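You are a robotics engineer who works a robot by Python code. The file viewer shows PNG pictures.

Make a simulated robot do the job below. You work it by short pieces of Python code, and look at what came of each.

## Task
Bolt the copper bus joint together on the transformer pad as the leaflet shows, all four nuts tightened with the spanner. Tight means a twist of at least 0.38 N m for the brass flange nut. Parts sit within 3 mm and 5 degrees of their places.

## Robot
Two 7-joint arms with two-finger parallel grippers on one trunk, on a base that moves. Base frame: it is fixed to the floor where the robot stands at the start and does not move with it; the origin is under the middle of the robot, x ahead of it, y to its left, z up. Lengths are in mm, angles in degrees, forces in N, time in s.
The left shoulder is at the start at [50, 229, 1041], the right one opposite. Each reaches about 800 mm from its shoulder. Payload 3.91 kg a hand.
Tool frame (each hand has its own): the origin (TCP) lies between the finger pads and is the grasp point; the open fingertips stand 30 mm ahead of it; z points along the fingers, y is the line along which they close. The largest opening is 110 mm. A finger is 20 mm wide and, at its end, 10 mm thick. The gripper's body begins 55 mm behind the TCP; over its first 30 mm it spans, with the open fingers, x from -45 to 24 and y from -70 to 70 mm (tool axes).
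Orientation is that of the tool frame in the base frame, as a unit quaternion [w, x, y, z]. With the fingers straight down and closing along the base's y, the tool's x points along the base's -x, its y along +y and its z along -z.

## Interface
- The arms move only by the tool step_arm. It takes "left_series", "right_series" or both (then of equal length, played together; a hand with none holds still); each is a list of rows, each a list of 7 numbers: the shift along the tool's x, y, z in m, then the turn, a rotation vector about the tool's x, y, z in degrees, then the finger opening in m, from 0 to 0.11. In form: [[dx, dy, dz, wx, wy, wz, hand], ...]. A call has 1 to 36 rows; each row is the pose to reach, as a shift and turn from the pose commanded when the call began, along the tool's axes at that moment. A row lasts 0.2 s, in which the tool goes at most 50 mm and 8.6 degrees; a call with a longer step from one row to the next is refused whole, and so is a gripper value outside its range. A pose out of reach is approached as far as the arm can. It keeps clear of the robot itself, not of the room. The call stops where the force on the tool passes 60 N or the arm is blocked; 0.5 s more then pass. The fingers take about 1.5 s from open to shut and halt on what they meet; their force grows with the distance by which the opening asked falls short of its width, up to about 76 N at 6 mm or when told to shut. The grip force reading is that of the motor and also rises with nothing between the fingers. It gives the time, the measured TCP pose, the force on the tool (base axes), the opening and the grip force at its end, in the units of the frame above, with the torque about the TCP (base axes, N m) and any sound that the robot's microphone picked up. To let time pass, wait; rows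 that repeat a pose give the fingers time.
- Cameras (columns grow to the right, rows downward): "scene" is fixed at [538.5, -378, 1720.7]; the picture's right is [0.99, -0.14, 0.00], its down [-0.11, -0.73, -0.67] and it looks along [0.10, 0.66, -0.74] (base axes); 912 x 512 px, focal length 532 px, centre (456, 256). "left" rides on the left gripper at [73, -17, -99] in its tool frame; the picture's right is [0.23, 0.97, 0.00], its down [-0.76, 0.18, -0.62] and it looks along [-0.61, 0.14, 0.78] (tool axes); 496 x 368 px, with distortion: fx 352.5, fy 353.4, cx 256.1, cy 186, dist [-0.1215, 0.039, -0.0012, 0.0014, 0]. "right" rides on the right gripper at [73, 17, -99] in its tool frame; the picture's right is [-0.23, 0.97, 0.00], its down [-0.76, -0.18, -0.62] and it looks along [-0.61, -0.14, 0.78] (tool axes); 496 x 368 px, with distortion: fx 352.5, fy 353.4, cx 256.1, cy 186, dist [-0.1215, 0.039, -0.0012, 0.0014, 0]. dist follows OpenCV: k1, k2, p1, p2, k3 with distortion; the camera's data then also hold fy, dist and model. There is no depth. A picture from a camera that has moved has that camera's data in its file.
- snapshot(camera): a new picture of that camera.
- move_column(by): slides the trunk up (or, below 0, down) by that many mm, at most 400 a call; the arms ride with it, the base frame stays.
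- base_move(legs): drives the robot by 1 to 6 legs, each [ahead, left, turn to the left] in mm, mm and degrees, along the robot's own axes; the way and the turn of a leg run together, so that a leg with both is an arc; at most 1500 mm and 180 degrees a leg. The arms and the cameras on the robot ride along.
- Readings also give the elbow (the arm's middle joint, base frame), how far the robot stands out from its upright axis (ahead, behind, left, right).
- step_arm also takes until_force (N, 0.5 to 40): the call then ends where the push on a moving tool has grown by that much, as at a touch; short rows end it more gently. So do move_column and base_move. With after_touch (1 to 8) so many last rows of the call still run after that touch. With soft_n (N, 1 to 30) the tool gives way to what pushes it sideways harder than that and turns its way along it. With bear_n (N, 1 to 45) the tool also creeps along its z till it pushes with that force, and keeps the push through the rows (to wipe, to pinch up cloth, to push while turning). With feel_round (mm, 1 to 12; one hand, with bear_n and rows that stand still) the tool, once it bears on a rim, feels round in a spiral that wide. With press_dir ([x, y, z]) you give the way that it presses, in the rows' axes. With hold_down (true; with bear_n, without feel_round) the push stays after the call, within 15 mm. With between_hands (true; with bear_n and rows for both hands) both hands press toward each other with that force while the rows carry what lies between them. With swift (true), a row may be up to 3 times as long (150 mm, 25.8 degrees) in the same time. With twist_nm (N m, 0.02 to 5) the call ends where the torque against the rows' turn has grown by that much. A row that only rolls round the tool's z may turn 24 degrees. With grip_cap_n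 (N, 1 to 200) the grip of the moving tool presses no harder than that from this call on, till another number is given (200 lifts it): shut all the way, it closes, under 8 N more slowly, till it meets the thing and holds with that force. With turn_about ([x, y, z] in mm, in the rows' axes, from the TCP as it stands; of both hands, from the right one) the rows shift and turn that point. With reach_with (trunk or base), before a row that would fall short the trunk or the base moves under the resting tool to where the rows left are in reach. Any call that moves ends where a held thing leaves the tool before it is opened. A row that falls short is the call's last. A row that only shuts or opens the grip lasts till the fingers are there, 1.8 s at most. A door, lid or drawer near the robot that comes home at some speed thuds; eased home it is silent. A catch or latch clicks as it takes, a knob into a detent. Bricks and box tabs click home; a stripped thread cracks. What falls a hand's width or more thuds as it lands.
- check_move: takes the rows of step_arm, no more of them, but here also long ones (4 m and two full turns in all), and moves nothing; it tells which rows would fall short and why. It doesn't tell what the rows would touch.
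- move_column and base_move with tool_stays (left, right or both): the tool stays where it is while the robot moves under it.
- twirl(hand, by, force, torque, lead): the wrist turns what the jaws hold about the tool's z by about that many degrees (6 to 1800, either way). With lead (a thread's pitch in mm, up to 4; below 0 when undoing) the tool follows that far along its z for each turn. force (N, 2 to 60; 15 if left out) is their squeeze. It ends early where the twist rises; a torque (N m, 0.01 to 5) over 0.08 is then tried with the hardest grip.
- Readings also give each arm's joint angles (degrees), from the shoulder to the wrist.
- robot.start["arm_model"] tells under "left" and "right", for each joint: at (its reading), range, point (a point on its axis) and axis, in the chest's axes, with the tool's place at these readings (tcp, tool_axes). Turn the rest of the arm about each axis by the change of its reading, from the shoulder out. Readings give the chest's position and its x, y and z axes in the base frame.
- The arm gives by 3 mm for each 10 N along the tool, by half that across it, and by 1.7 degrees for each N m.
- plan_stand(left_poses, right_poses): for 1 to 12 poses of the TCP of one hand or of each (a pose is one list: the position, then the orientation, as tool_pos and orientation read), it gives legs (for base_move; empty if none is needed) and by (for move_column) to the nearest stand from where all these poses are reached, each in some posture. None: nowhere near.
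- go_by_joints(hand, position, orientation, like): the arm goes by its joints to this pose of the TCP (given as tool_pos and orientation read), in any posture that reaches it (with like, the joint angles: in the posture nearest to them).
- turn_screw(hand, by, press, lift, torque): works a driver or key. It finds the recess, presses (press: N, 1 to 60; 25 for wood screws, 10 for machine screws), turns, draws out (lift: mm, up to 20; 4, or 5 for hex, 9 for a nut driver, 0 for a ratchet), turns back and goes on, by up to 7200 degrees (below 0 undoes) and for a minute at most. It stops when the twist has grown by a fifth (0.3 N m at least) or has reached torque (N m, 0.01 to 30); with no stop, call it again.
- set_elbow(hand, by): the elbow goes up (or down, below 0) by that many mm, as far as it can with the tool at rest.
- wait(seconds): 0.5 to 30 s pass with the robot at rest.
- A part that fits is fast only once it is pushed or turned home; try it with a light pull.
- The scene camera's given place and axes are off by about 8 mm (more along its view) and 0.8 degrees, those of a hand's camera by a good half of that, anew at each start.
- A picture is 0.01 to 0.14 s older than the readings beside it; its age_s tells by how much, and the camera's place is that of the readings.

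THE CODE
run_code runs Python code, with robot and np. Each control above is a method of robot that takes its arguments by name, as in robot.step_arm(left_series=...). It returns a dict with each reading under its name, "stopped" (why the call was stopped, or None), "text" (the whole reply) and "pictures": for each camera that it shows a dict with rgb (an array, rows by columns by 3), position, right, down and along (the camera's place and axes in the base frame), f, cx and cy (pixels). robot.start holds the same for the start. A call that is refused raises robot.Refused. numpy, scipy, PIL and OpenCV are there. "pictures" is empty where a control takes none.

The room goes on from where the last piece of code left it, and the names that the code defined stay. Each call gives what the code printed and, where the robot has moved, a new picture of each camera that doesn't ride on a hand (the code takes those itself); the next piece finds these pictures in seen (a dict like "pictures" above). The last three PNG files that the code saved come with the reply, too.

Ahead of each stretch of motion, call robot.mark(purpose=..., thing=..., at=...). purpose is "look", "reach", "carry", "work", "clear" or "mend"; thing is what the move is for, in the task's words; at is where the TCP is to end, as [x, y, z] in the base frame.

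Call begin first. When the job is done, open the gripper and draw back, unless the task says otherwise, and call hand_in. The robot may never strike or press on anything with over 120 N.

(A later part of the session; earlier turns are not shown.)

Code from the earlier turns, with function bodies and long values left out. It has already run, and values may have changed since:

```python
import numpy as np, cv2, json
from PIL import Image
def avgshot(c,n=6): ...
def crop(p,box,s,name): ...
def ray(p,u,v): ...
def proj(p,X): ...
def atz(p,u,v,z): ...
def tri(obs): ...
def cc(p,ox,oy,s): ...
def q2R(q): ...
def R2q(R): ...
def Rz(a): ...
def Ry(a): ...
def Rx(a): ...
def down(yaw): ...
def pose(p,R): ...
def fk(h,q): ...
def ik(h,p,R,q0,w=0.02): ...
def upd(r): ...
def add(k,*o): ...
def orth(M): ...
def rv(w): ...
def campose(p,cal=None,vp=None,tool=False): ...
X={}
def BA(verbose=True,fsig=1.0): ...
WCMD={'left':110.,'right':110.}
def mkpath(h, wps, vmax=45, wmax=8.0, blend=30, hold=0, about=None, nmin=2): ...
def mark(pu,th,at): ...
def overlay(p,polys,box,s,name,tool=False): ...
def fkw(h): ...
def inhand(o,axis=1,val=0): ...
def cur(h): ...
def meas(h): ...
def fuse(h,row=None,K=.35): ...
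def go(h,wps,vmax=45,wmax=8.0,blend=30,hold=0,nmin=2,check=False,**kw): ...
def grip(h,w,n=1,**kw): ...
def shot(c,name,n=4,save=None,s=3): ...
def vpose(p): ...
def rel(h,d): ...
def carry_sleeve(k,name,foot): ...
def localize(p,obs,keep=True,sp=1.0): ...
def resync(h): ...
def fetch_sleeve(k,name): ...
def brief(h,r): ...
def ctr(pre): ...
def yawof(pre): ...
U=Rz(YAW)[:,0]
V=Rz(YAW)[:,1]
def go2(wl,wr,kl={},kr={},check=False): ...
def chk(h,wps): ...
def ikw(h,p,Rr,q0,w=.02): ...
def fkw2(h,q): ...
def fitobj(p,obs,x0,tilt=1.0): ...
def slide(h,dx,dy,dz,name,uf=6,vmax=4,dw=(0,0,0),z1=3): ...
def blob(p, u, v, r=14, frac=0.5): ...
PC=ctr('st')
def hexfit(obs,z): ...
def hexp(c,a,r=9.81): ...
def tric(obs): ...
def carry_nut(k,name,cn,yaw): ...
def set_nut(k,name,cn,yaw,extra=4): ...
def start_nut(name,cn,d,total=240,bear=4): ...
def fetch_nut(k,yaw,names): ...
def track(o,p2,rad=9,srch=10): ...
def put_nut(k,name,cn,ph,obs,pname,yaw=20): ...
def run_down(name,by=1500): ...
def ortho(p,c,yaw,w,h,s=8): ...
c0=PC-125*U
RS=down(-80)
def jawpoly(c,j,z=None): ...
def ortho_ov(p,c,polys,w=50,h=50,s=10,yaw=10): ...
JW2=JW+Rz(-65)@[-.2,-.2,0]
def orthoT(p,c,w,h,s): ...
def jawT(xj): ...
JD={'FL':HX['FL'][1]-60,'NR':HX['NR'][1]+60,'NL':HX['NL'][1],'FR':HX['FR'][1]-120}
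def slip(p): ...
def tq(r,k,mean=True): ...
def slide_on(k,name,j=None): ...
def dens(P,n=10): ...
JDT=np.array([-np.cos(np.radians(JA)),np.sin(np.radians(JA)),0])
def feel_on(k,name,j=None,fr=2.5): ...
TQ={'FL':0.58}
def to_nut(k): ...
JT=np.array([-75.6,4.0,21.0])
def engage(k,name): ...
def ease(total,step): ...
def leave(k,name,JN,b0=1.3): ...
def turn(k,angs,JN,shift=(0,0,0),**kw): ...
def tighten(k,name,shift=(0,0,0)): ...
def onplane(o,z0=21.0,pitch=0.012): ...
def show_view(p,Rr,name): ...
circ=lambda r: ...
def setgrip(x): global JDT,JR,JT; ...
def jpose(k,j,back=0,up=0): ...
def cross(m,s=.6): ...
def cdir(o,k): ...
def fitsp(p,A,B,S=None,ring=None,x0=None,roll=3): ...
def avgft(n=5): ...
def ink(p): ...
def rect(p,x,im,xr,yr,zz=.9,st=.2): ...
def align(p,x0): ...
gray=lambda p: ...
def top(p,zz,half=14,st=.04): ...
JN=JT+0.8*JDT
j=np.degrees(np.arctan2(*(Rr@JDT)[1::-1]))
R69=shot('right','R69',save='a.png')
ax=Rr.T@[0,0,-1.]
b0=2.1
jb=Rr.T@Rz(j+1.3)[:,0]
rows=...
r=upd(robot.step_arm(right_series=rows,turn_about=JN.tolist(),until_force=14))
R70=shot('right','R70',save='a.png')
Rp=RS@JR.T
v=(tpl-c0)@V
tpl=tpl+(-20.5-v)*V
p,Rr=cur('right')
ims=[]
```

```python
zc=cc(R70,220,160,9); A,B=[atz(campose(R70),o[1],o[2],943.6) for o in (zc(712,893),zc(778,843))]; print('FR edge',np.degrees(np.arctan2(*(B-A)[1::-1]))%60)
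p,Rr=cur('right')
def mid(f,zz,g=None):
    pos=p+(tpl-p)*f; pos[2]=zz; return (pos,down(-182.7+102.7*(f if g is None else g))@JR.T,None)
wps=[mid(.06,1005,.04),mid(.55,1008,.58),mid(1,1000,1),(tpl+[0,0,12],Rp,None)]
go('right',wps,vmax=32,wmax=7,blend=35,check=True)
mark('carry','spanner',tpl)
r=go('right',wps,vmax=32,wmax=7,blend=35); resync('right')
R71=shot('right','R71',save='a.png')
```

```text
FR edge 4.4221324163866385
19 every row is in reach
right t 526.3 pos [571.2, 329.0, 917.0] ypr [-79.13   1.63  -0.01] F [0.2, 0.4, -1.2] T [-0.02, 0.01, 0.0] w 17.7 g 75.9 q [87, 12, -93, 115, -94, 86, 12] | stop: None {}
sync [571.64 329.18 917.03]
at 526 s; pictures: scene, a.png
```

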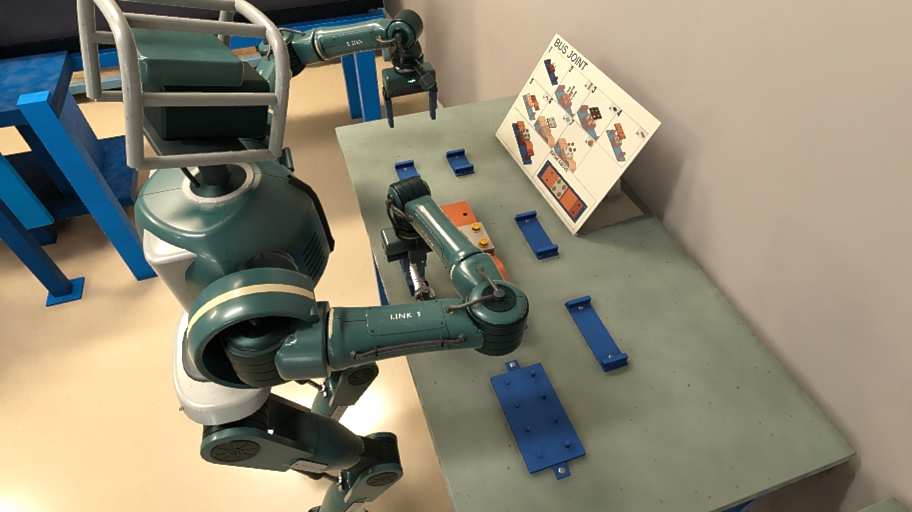

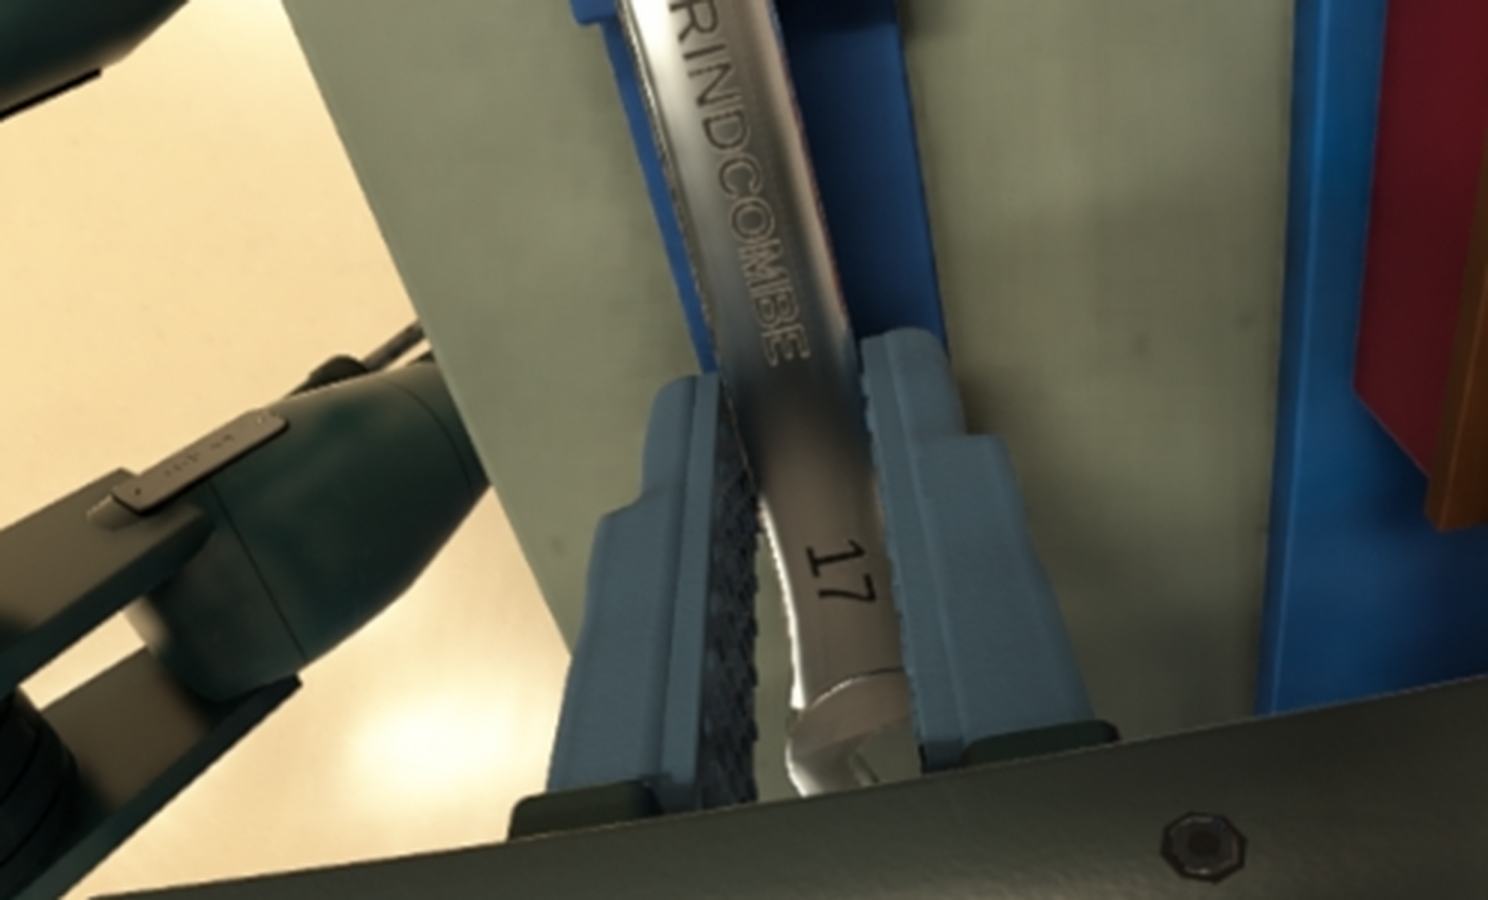

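```python
t=c0+0*U-19.5*V; t[2]=903.5
mark('carry','spanner',t)
r=go('right',[(t+[0,0,7],Rp,None),(t,Rp,None)],vmax=3.5,blend=3,until_force=3); resync('right')
R72=shot('right','R72',save='a.png')
```

```text
right t 528.2 pos [574.4, 330.1, 908.1] ypr [-79.78   1.97  -0.15] F [-0.1, 0.0, -1.6] T [-0.06, -0.01, -0.02] w 17.7 g 75.8 q [86, 12, -94, 114, -96, 86, 11] | stop: stopped in row 7 (right hand): the force on the tool changed by as much as was asked; the commanded pose now lies on the row's line, as far along as the tool got {}
sync [574.31 330.68 907.89]
at 528 s; pictures: scene, a.png
```

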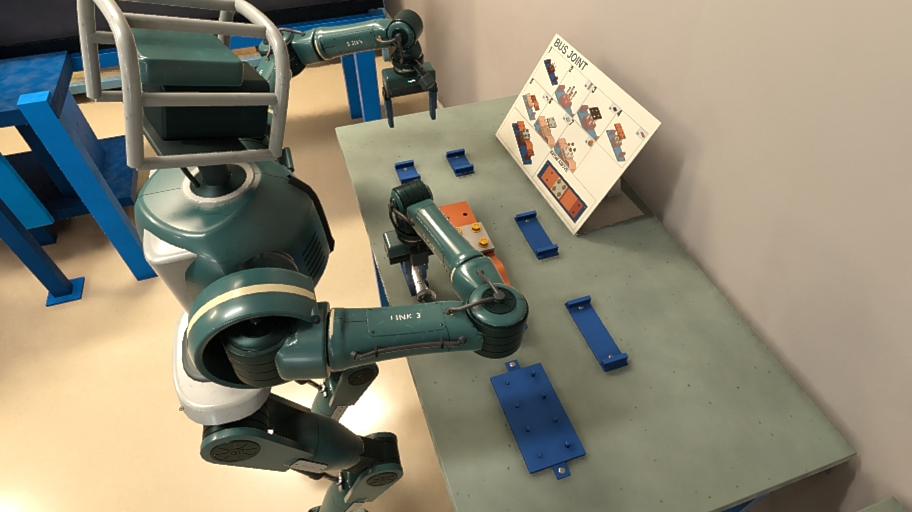

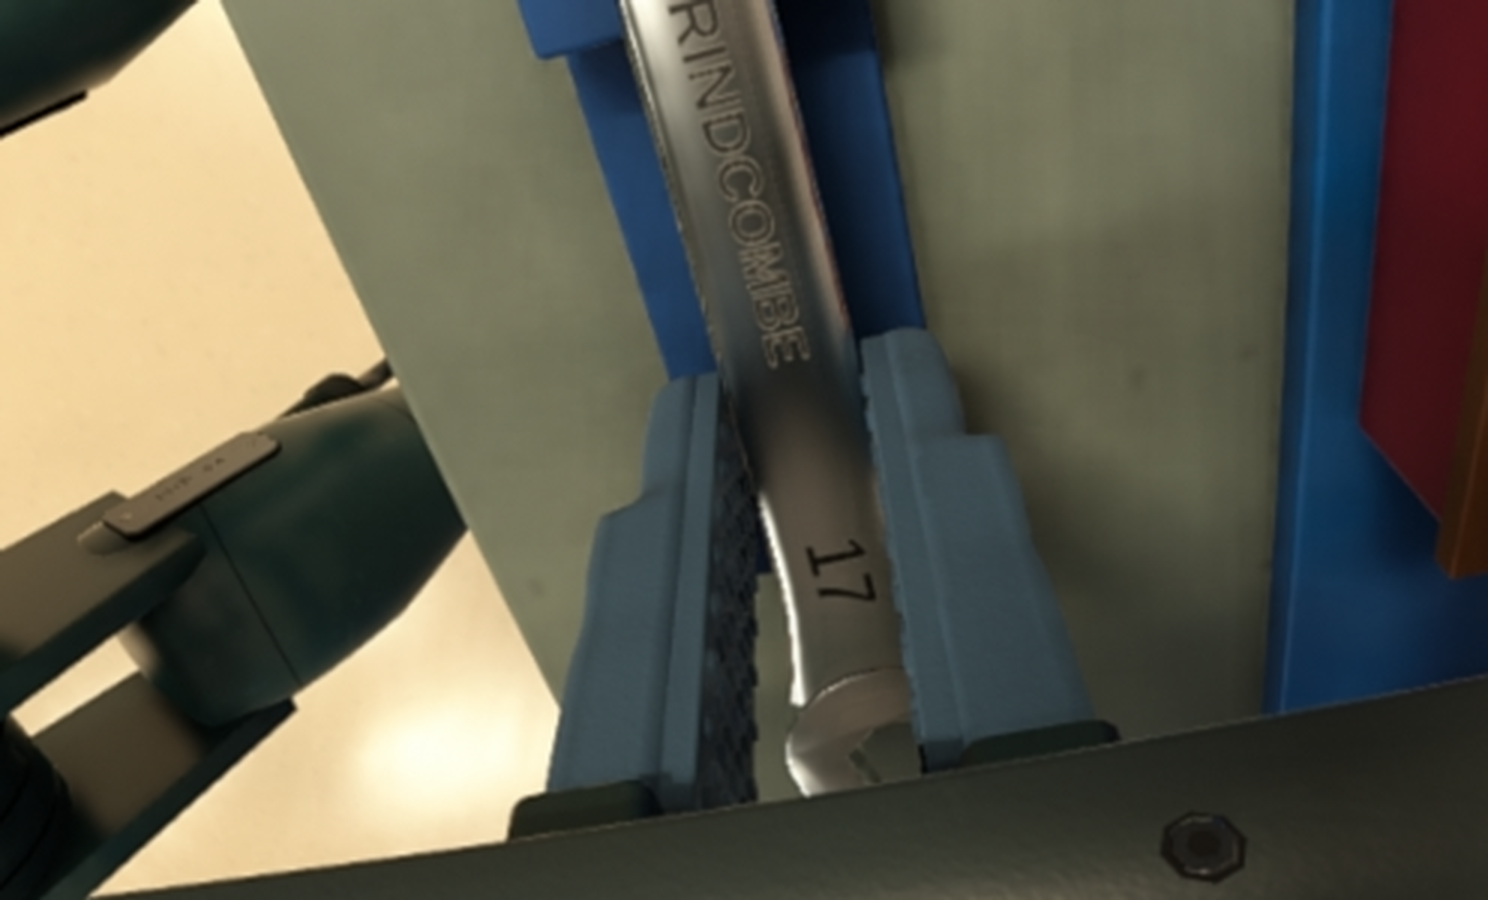

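```python
p,Rr=cur('right'); tend=np.array([578,385,1065.])
mark('clear','spanner',tend)
r=go('right',[(p-[0,0,1.3],None,None)],nmin=1) if False else None
dz=Rr.T@[0,0,-.0012]
r=upd(robot.step_arm(right_series=[[*dz,0,0,0,0],[*dz,0,0,0,.04]])); WCMD['right']=40; brief('right',r); resync('right')
R73=shot('right','R73',save='a.png')
if r['right_width']>34:
    r=go('right',[(p+[0,0,55],None,None),(tend,down(-85),None)],vmax=35,blend=25); resync('right')
    R74=shot('right','R74',n=8,save='b.png')
```

```text
right t 528.9 pos [574.7, 330.3, 907.8] ypr [-79.78   1.97  -0.15] F [0.5, 0.4, 0.4] T [-0.01, 0.05, -0.02] w 40.0 g 0.1 q [86, 12, -94, 114, -96, 85, 11] | stop: None {}
sync [574.91 330.88 907.44]
right t 530.7 pos [576.8, 385.7, 1064.1] ypr [-84.65  -0.08  -0.08] F [-1.2, 0.5, 0.0] T [0.02, -0.04, -0.01] w 40.0 g 0.1 q [102, 1, -79, 98, -77, 100, 14] | stop: None {}
sync [ 576.74  385.69 1064.21]
at 531 s; pictures: scene, a.png, b.png
```

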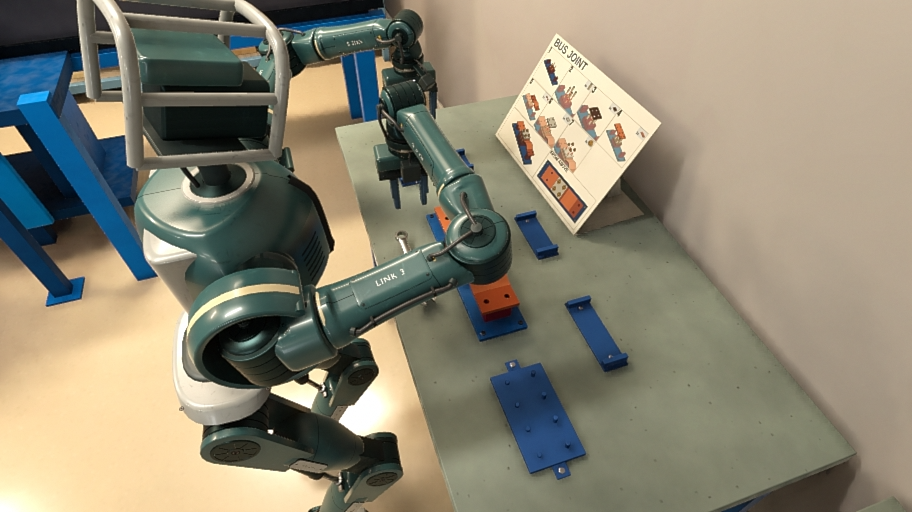

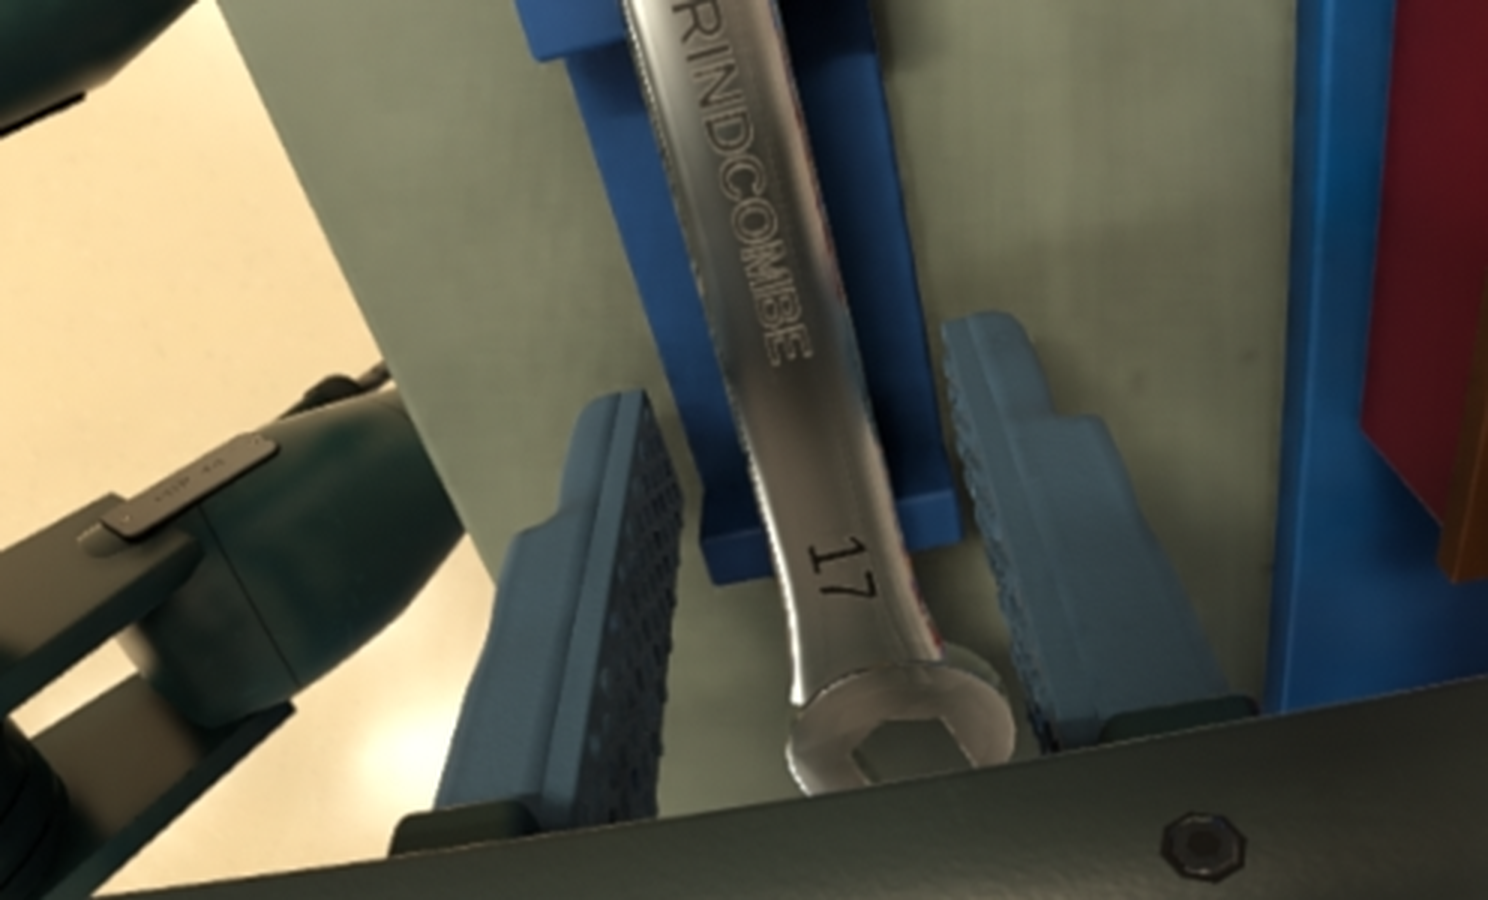

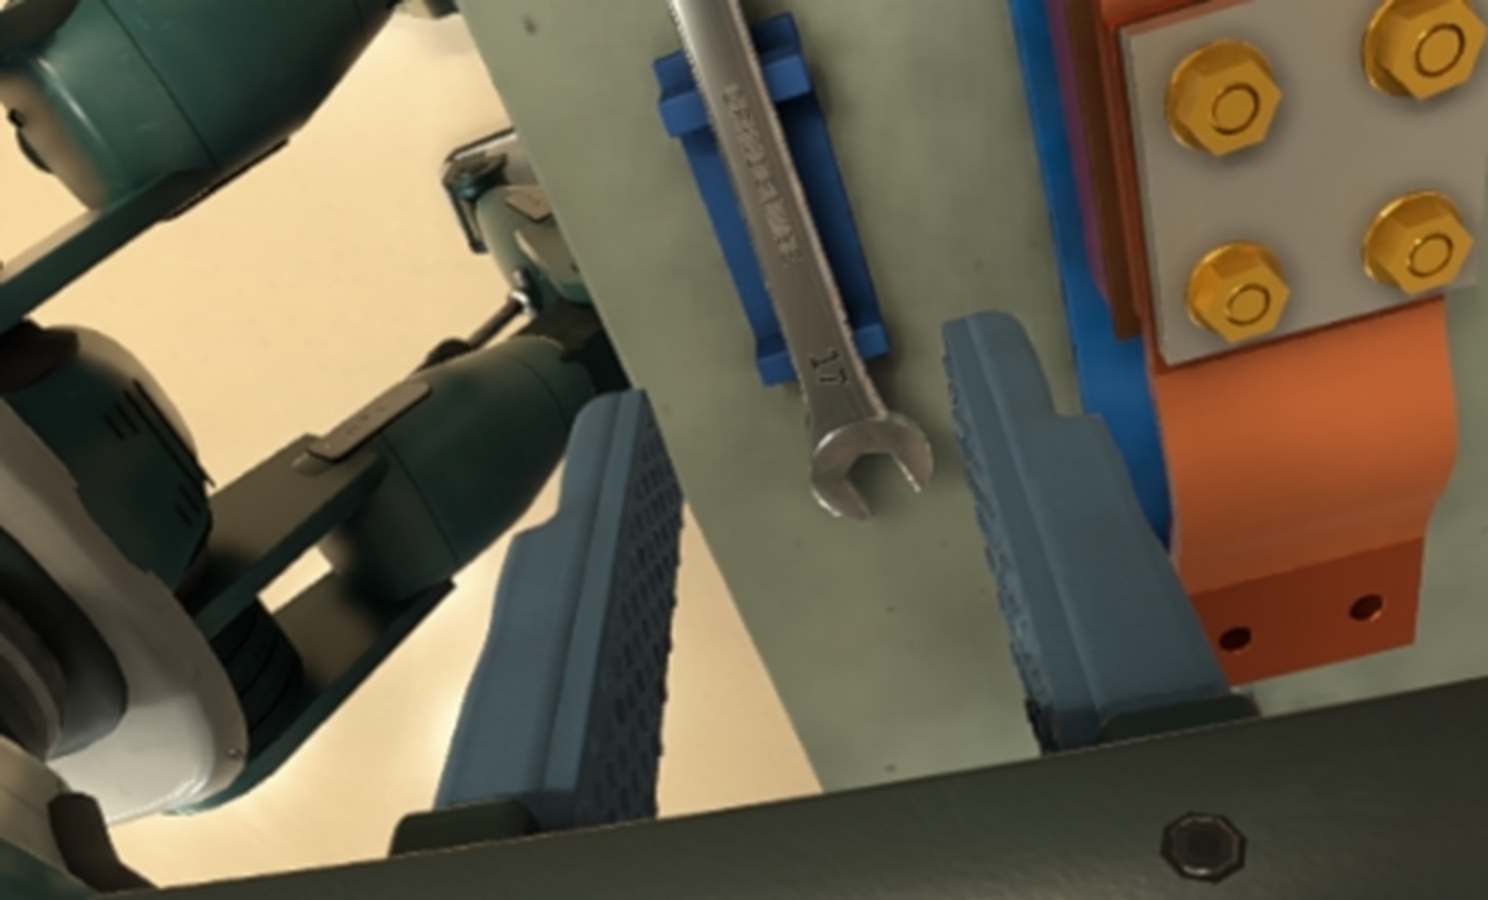

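```python
crop(R74,(366,0,496,130),9,'a.png')
S74=shot('scene','S74'); crop(S74,(490,25,670,240),6,'b.png')
z=cc(R74,0,0,3); o=z(876,478); print('jaw seat now',atz(campose(R74),o[1],o[2],885.3),'was',JW2)
```

```text
jaw seat now [589.4  268.49 885.3 ] was [588.07 260.17 885.3 ]
at 531 s; pictures: a.png, b.png
```

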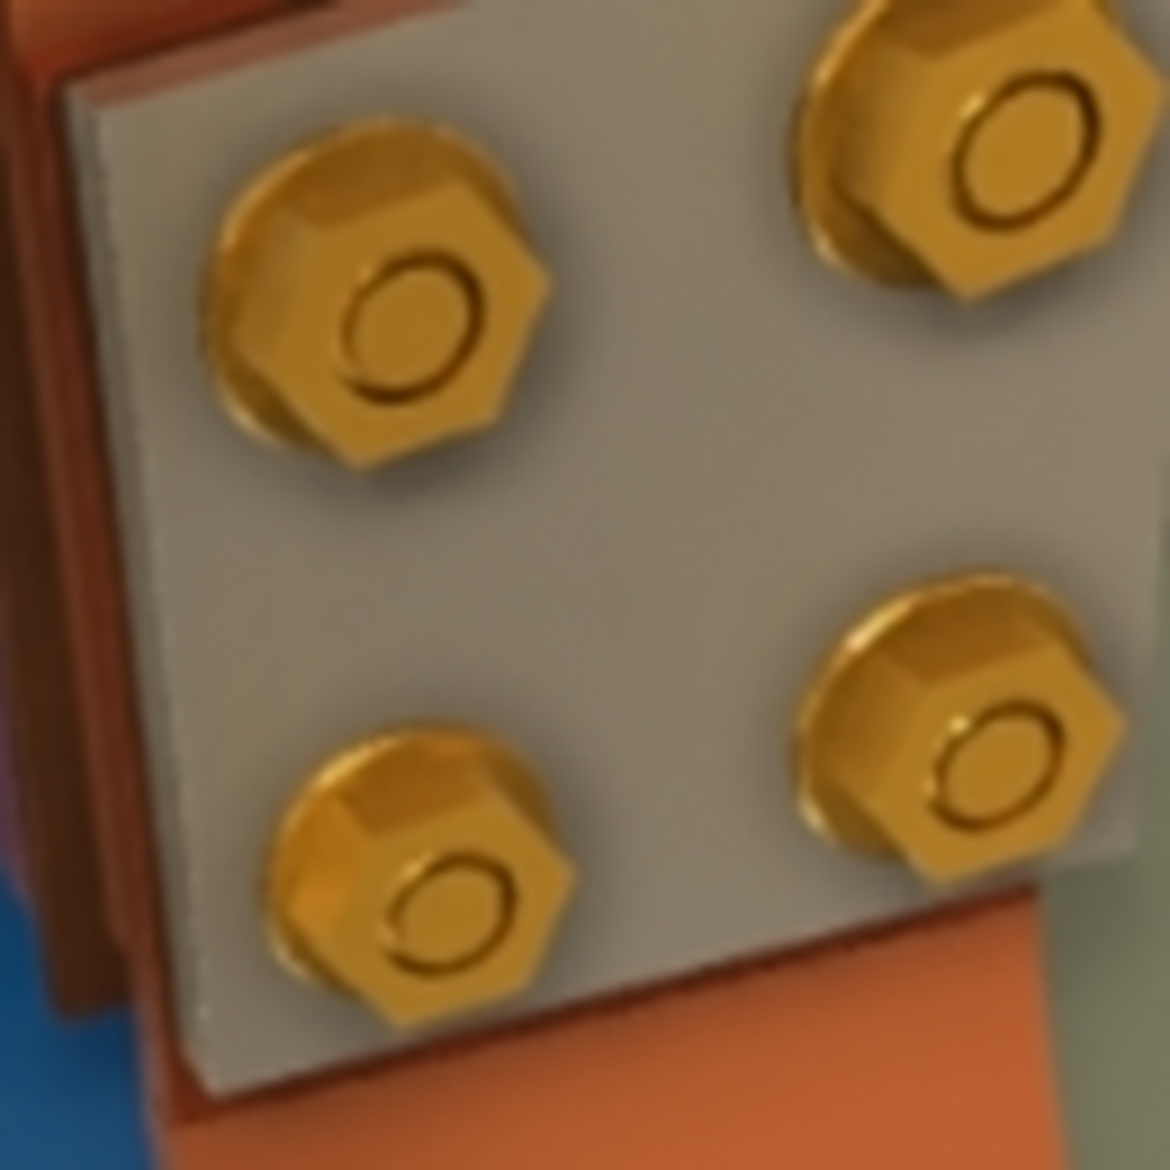

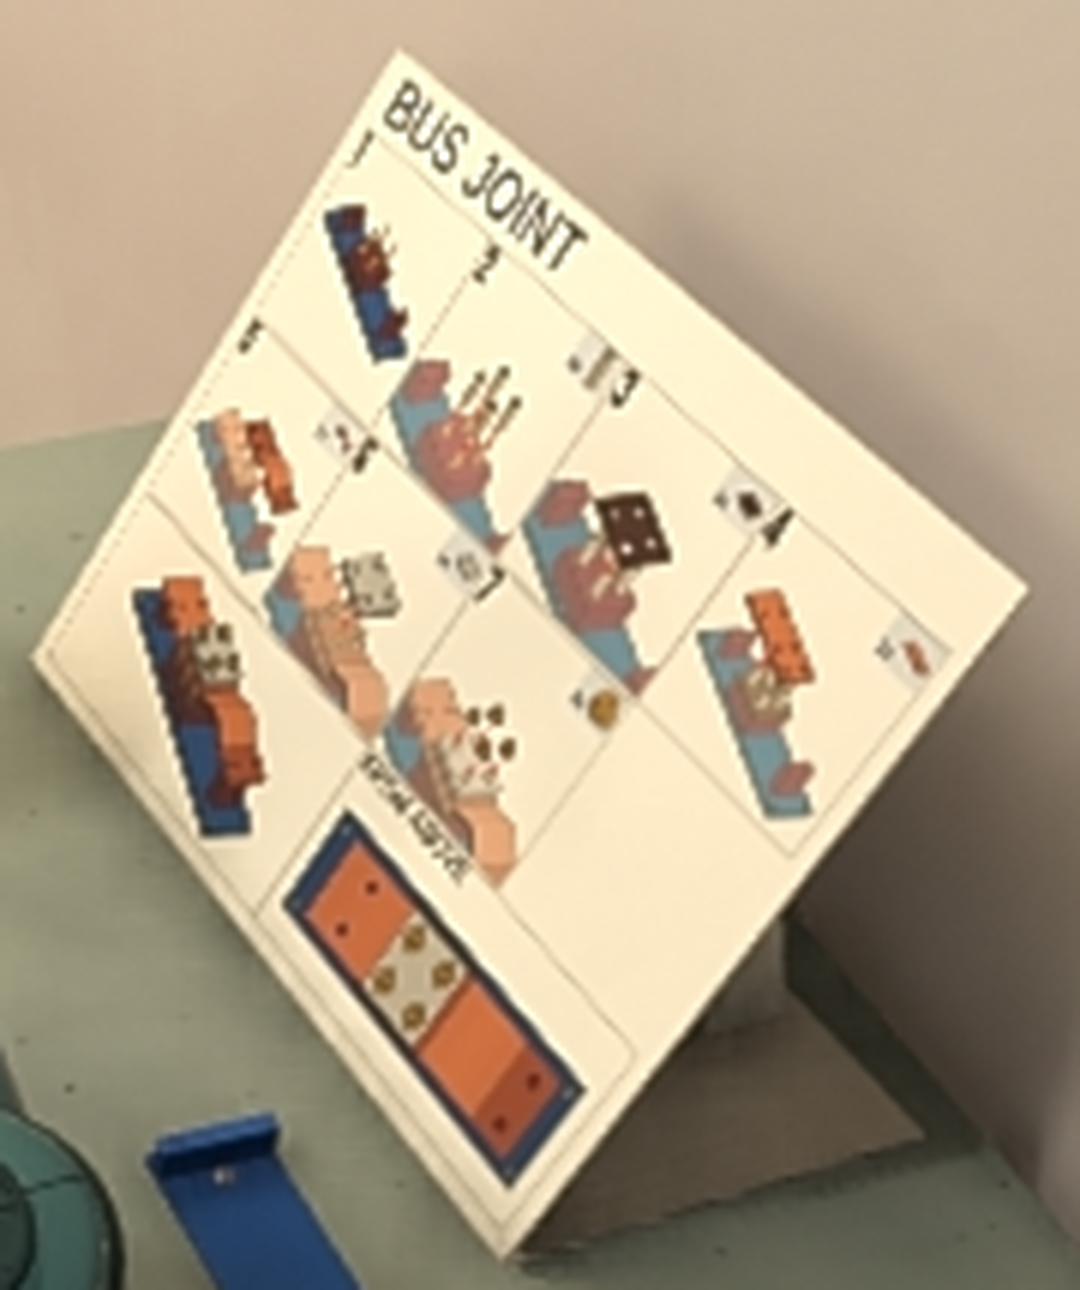

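```python
z=cc(R74,366,0,9)
localize(R74,[('stNL',z(414,327)),('stFL',z(1026,150)),('stNR',z(452,914)),('stFR',z(997,765))],keep=False,sp=1)
for k,pts in dict(NL=[(462,182),(552,283),(497,425),(363,472),(275,372),(327,226)],NR=[(497,791),(575,876),(530,992),(405,1030),(328,950),(372,832)],FR=[(1055,642),(1128,727),(1068,845),(940,885),(868,802),(925,683)]).items():
    print(k,end=' '); hexfit([z(*a) for a in pts],943.6)
print('FL',[cdir(z(*a),'FL') for a in [(968,303),(1112,240),(1168,95)]])
for a in [(100,110),(218,1095),(1135,847)]:
    o=z(*a); P=atz(campose(R74),o[1],o[2],933.5)-PC; print('steel corner u,v',round(P@U,1),round(P@V,1))
z3=cc(R74,0,0,3)
for a in [(1236,638),(1366,607)]:
    o=z3(*a); print('link hole u,v',[(round((P:=atz(campose(R74),o[1],o[2],zz)-PC)@U,1),round(P@V,1)) for zz in (922,925.5)])
print('bar holes',[(round((X[k]-PC)@U,1),round((X[k]-PC)@V,1),round(X[k][2],1)) for k in ('phN2','phF2')])
```

```text
loc [-0.09  0.28  0.09  0.01 -0.01 -0.01] res px [-0.2 -0.2  0.2  0.3 -0.1 -0.2  0.2  0.1]
NL hex [669.28 390.83 943.6 ] corner dir 12.9 r [ 9.8  9.6 10.  10.1  9.6 10.1]
NR hex [677.11 345.69 943.6 ] corner dir 13.6 r [10.   9.6 10.5 10.   9.6 10.3]
FR hex [718.4  352.91 943.6 ] corner dir 13.9 r [ 9.8  9.9 10.4  9.9  9.9 10.3]
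FL [(np.float64(17.0), np.float64(10.0)), (np.float64(18.2), np.float64(9.7)), (np.float64(17.8), np.float64(9.3))]
steel corner u,v -37.8 40.4
steel corner u,v -37.7 -39.9
steel corner u,v 37.8 -39.7
link hole u,v [(np.float64(-22.5), np.float64(-154.5)), (np.float64(-23.5), np.float64(-150.7))]
link hole u,v [(np.float64(19.2), np.float64(-154.8)), (np.float64(17.6), np.float64(-150.9))]
bar holes [(np.float64(-20.9), np.float64(93.1), np.float64(913.7)), (np.float64(21.0), np.float64(93.2), np.float64(913.0))]
at 531 s; pictures: none, as the robot has not moved
```

Request:
hand_in()

```text
Handed in.
```

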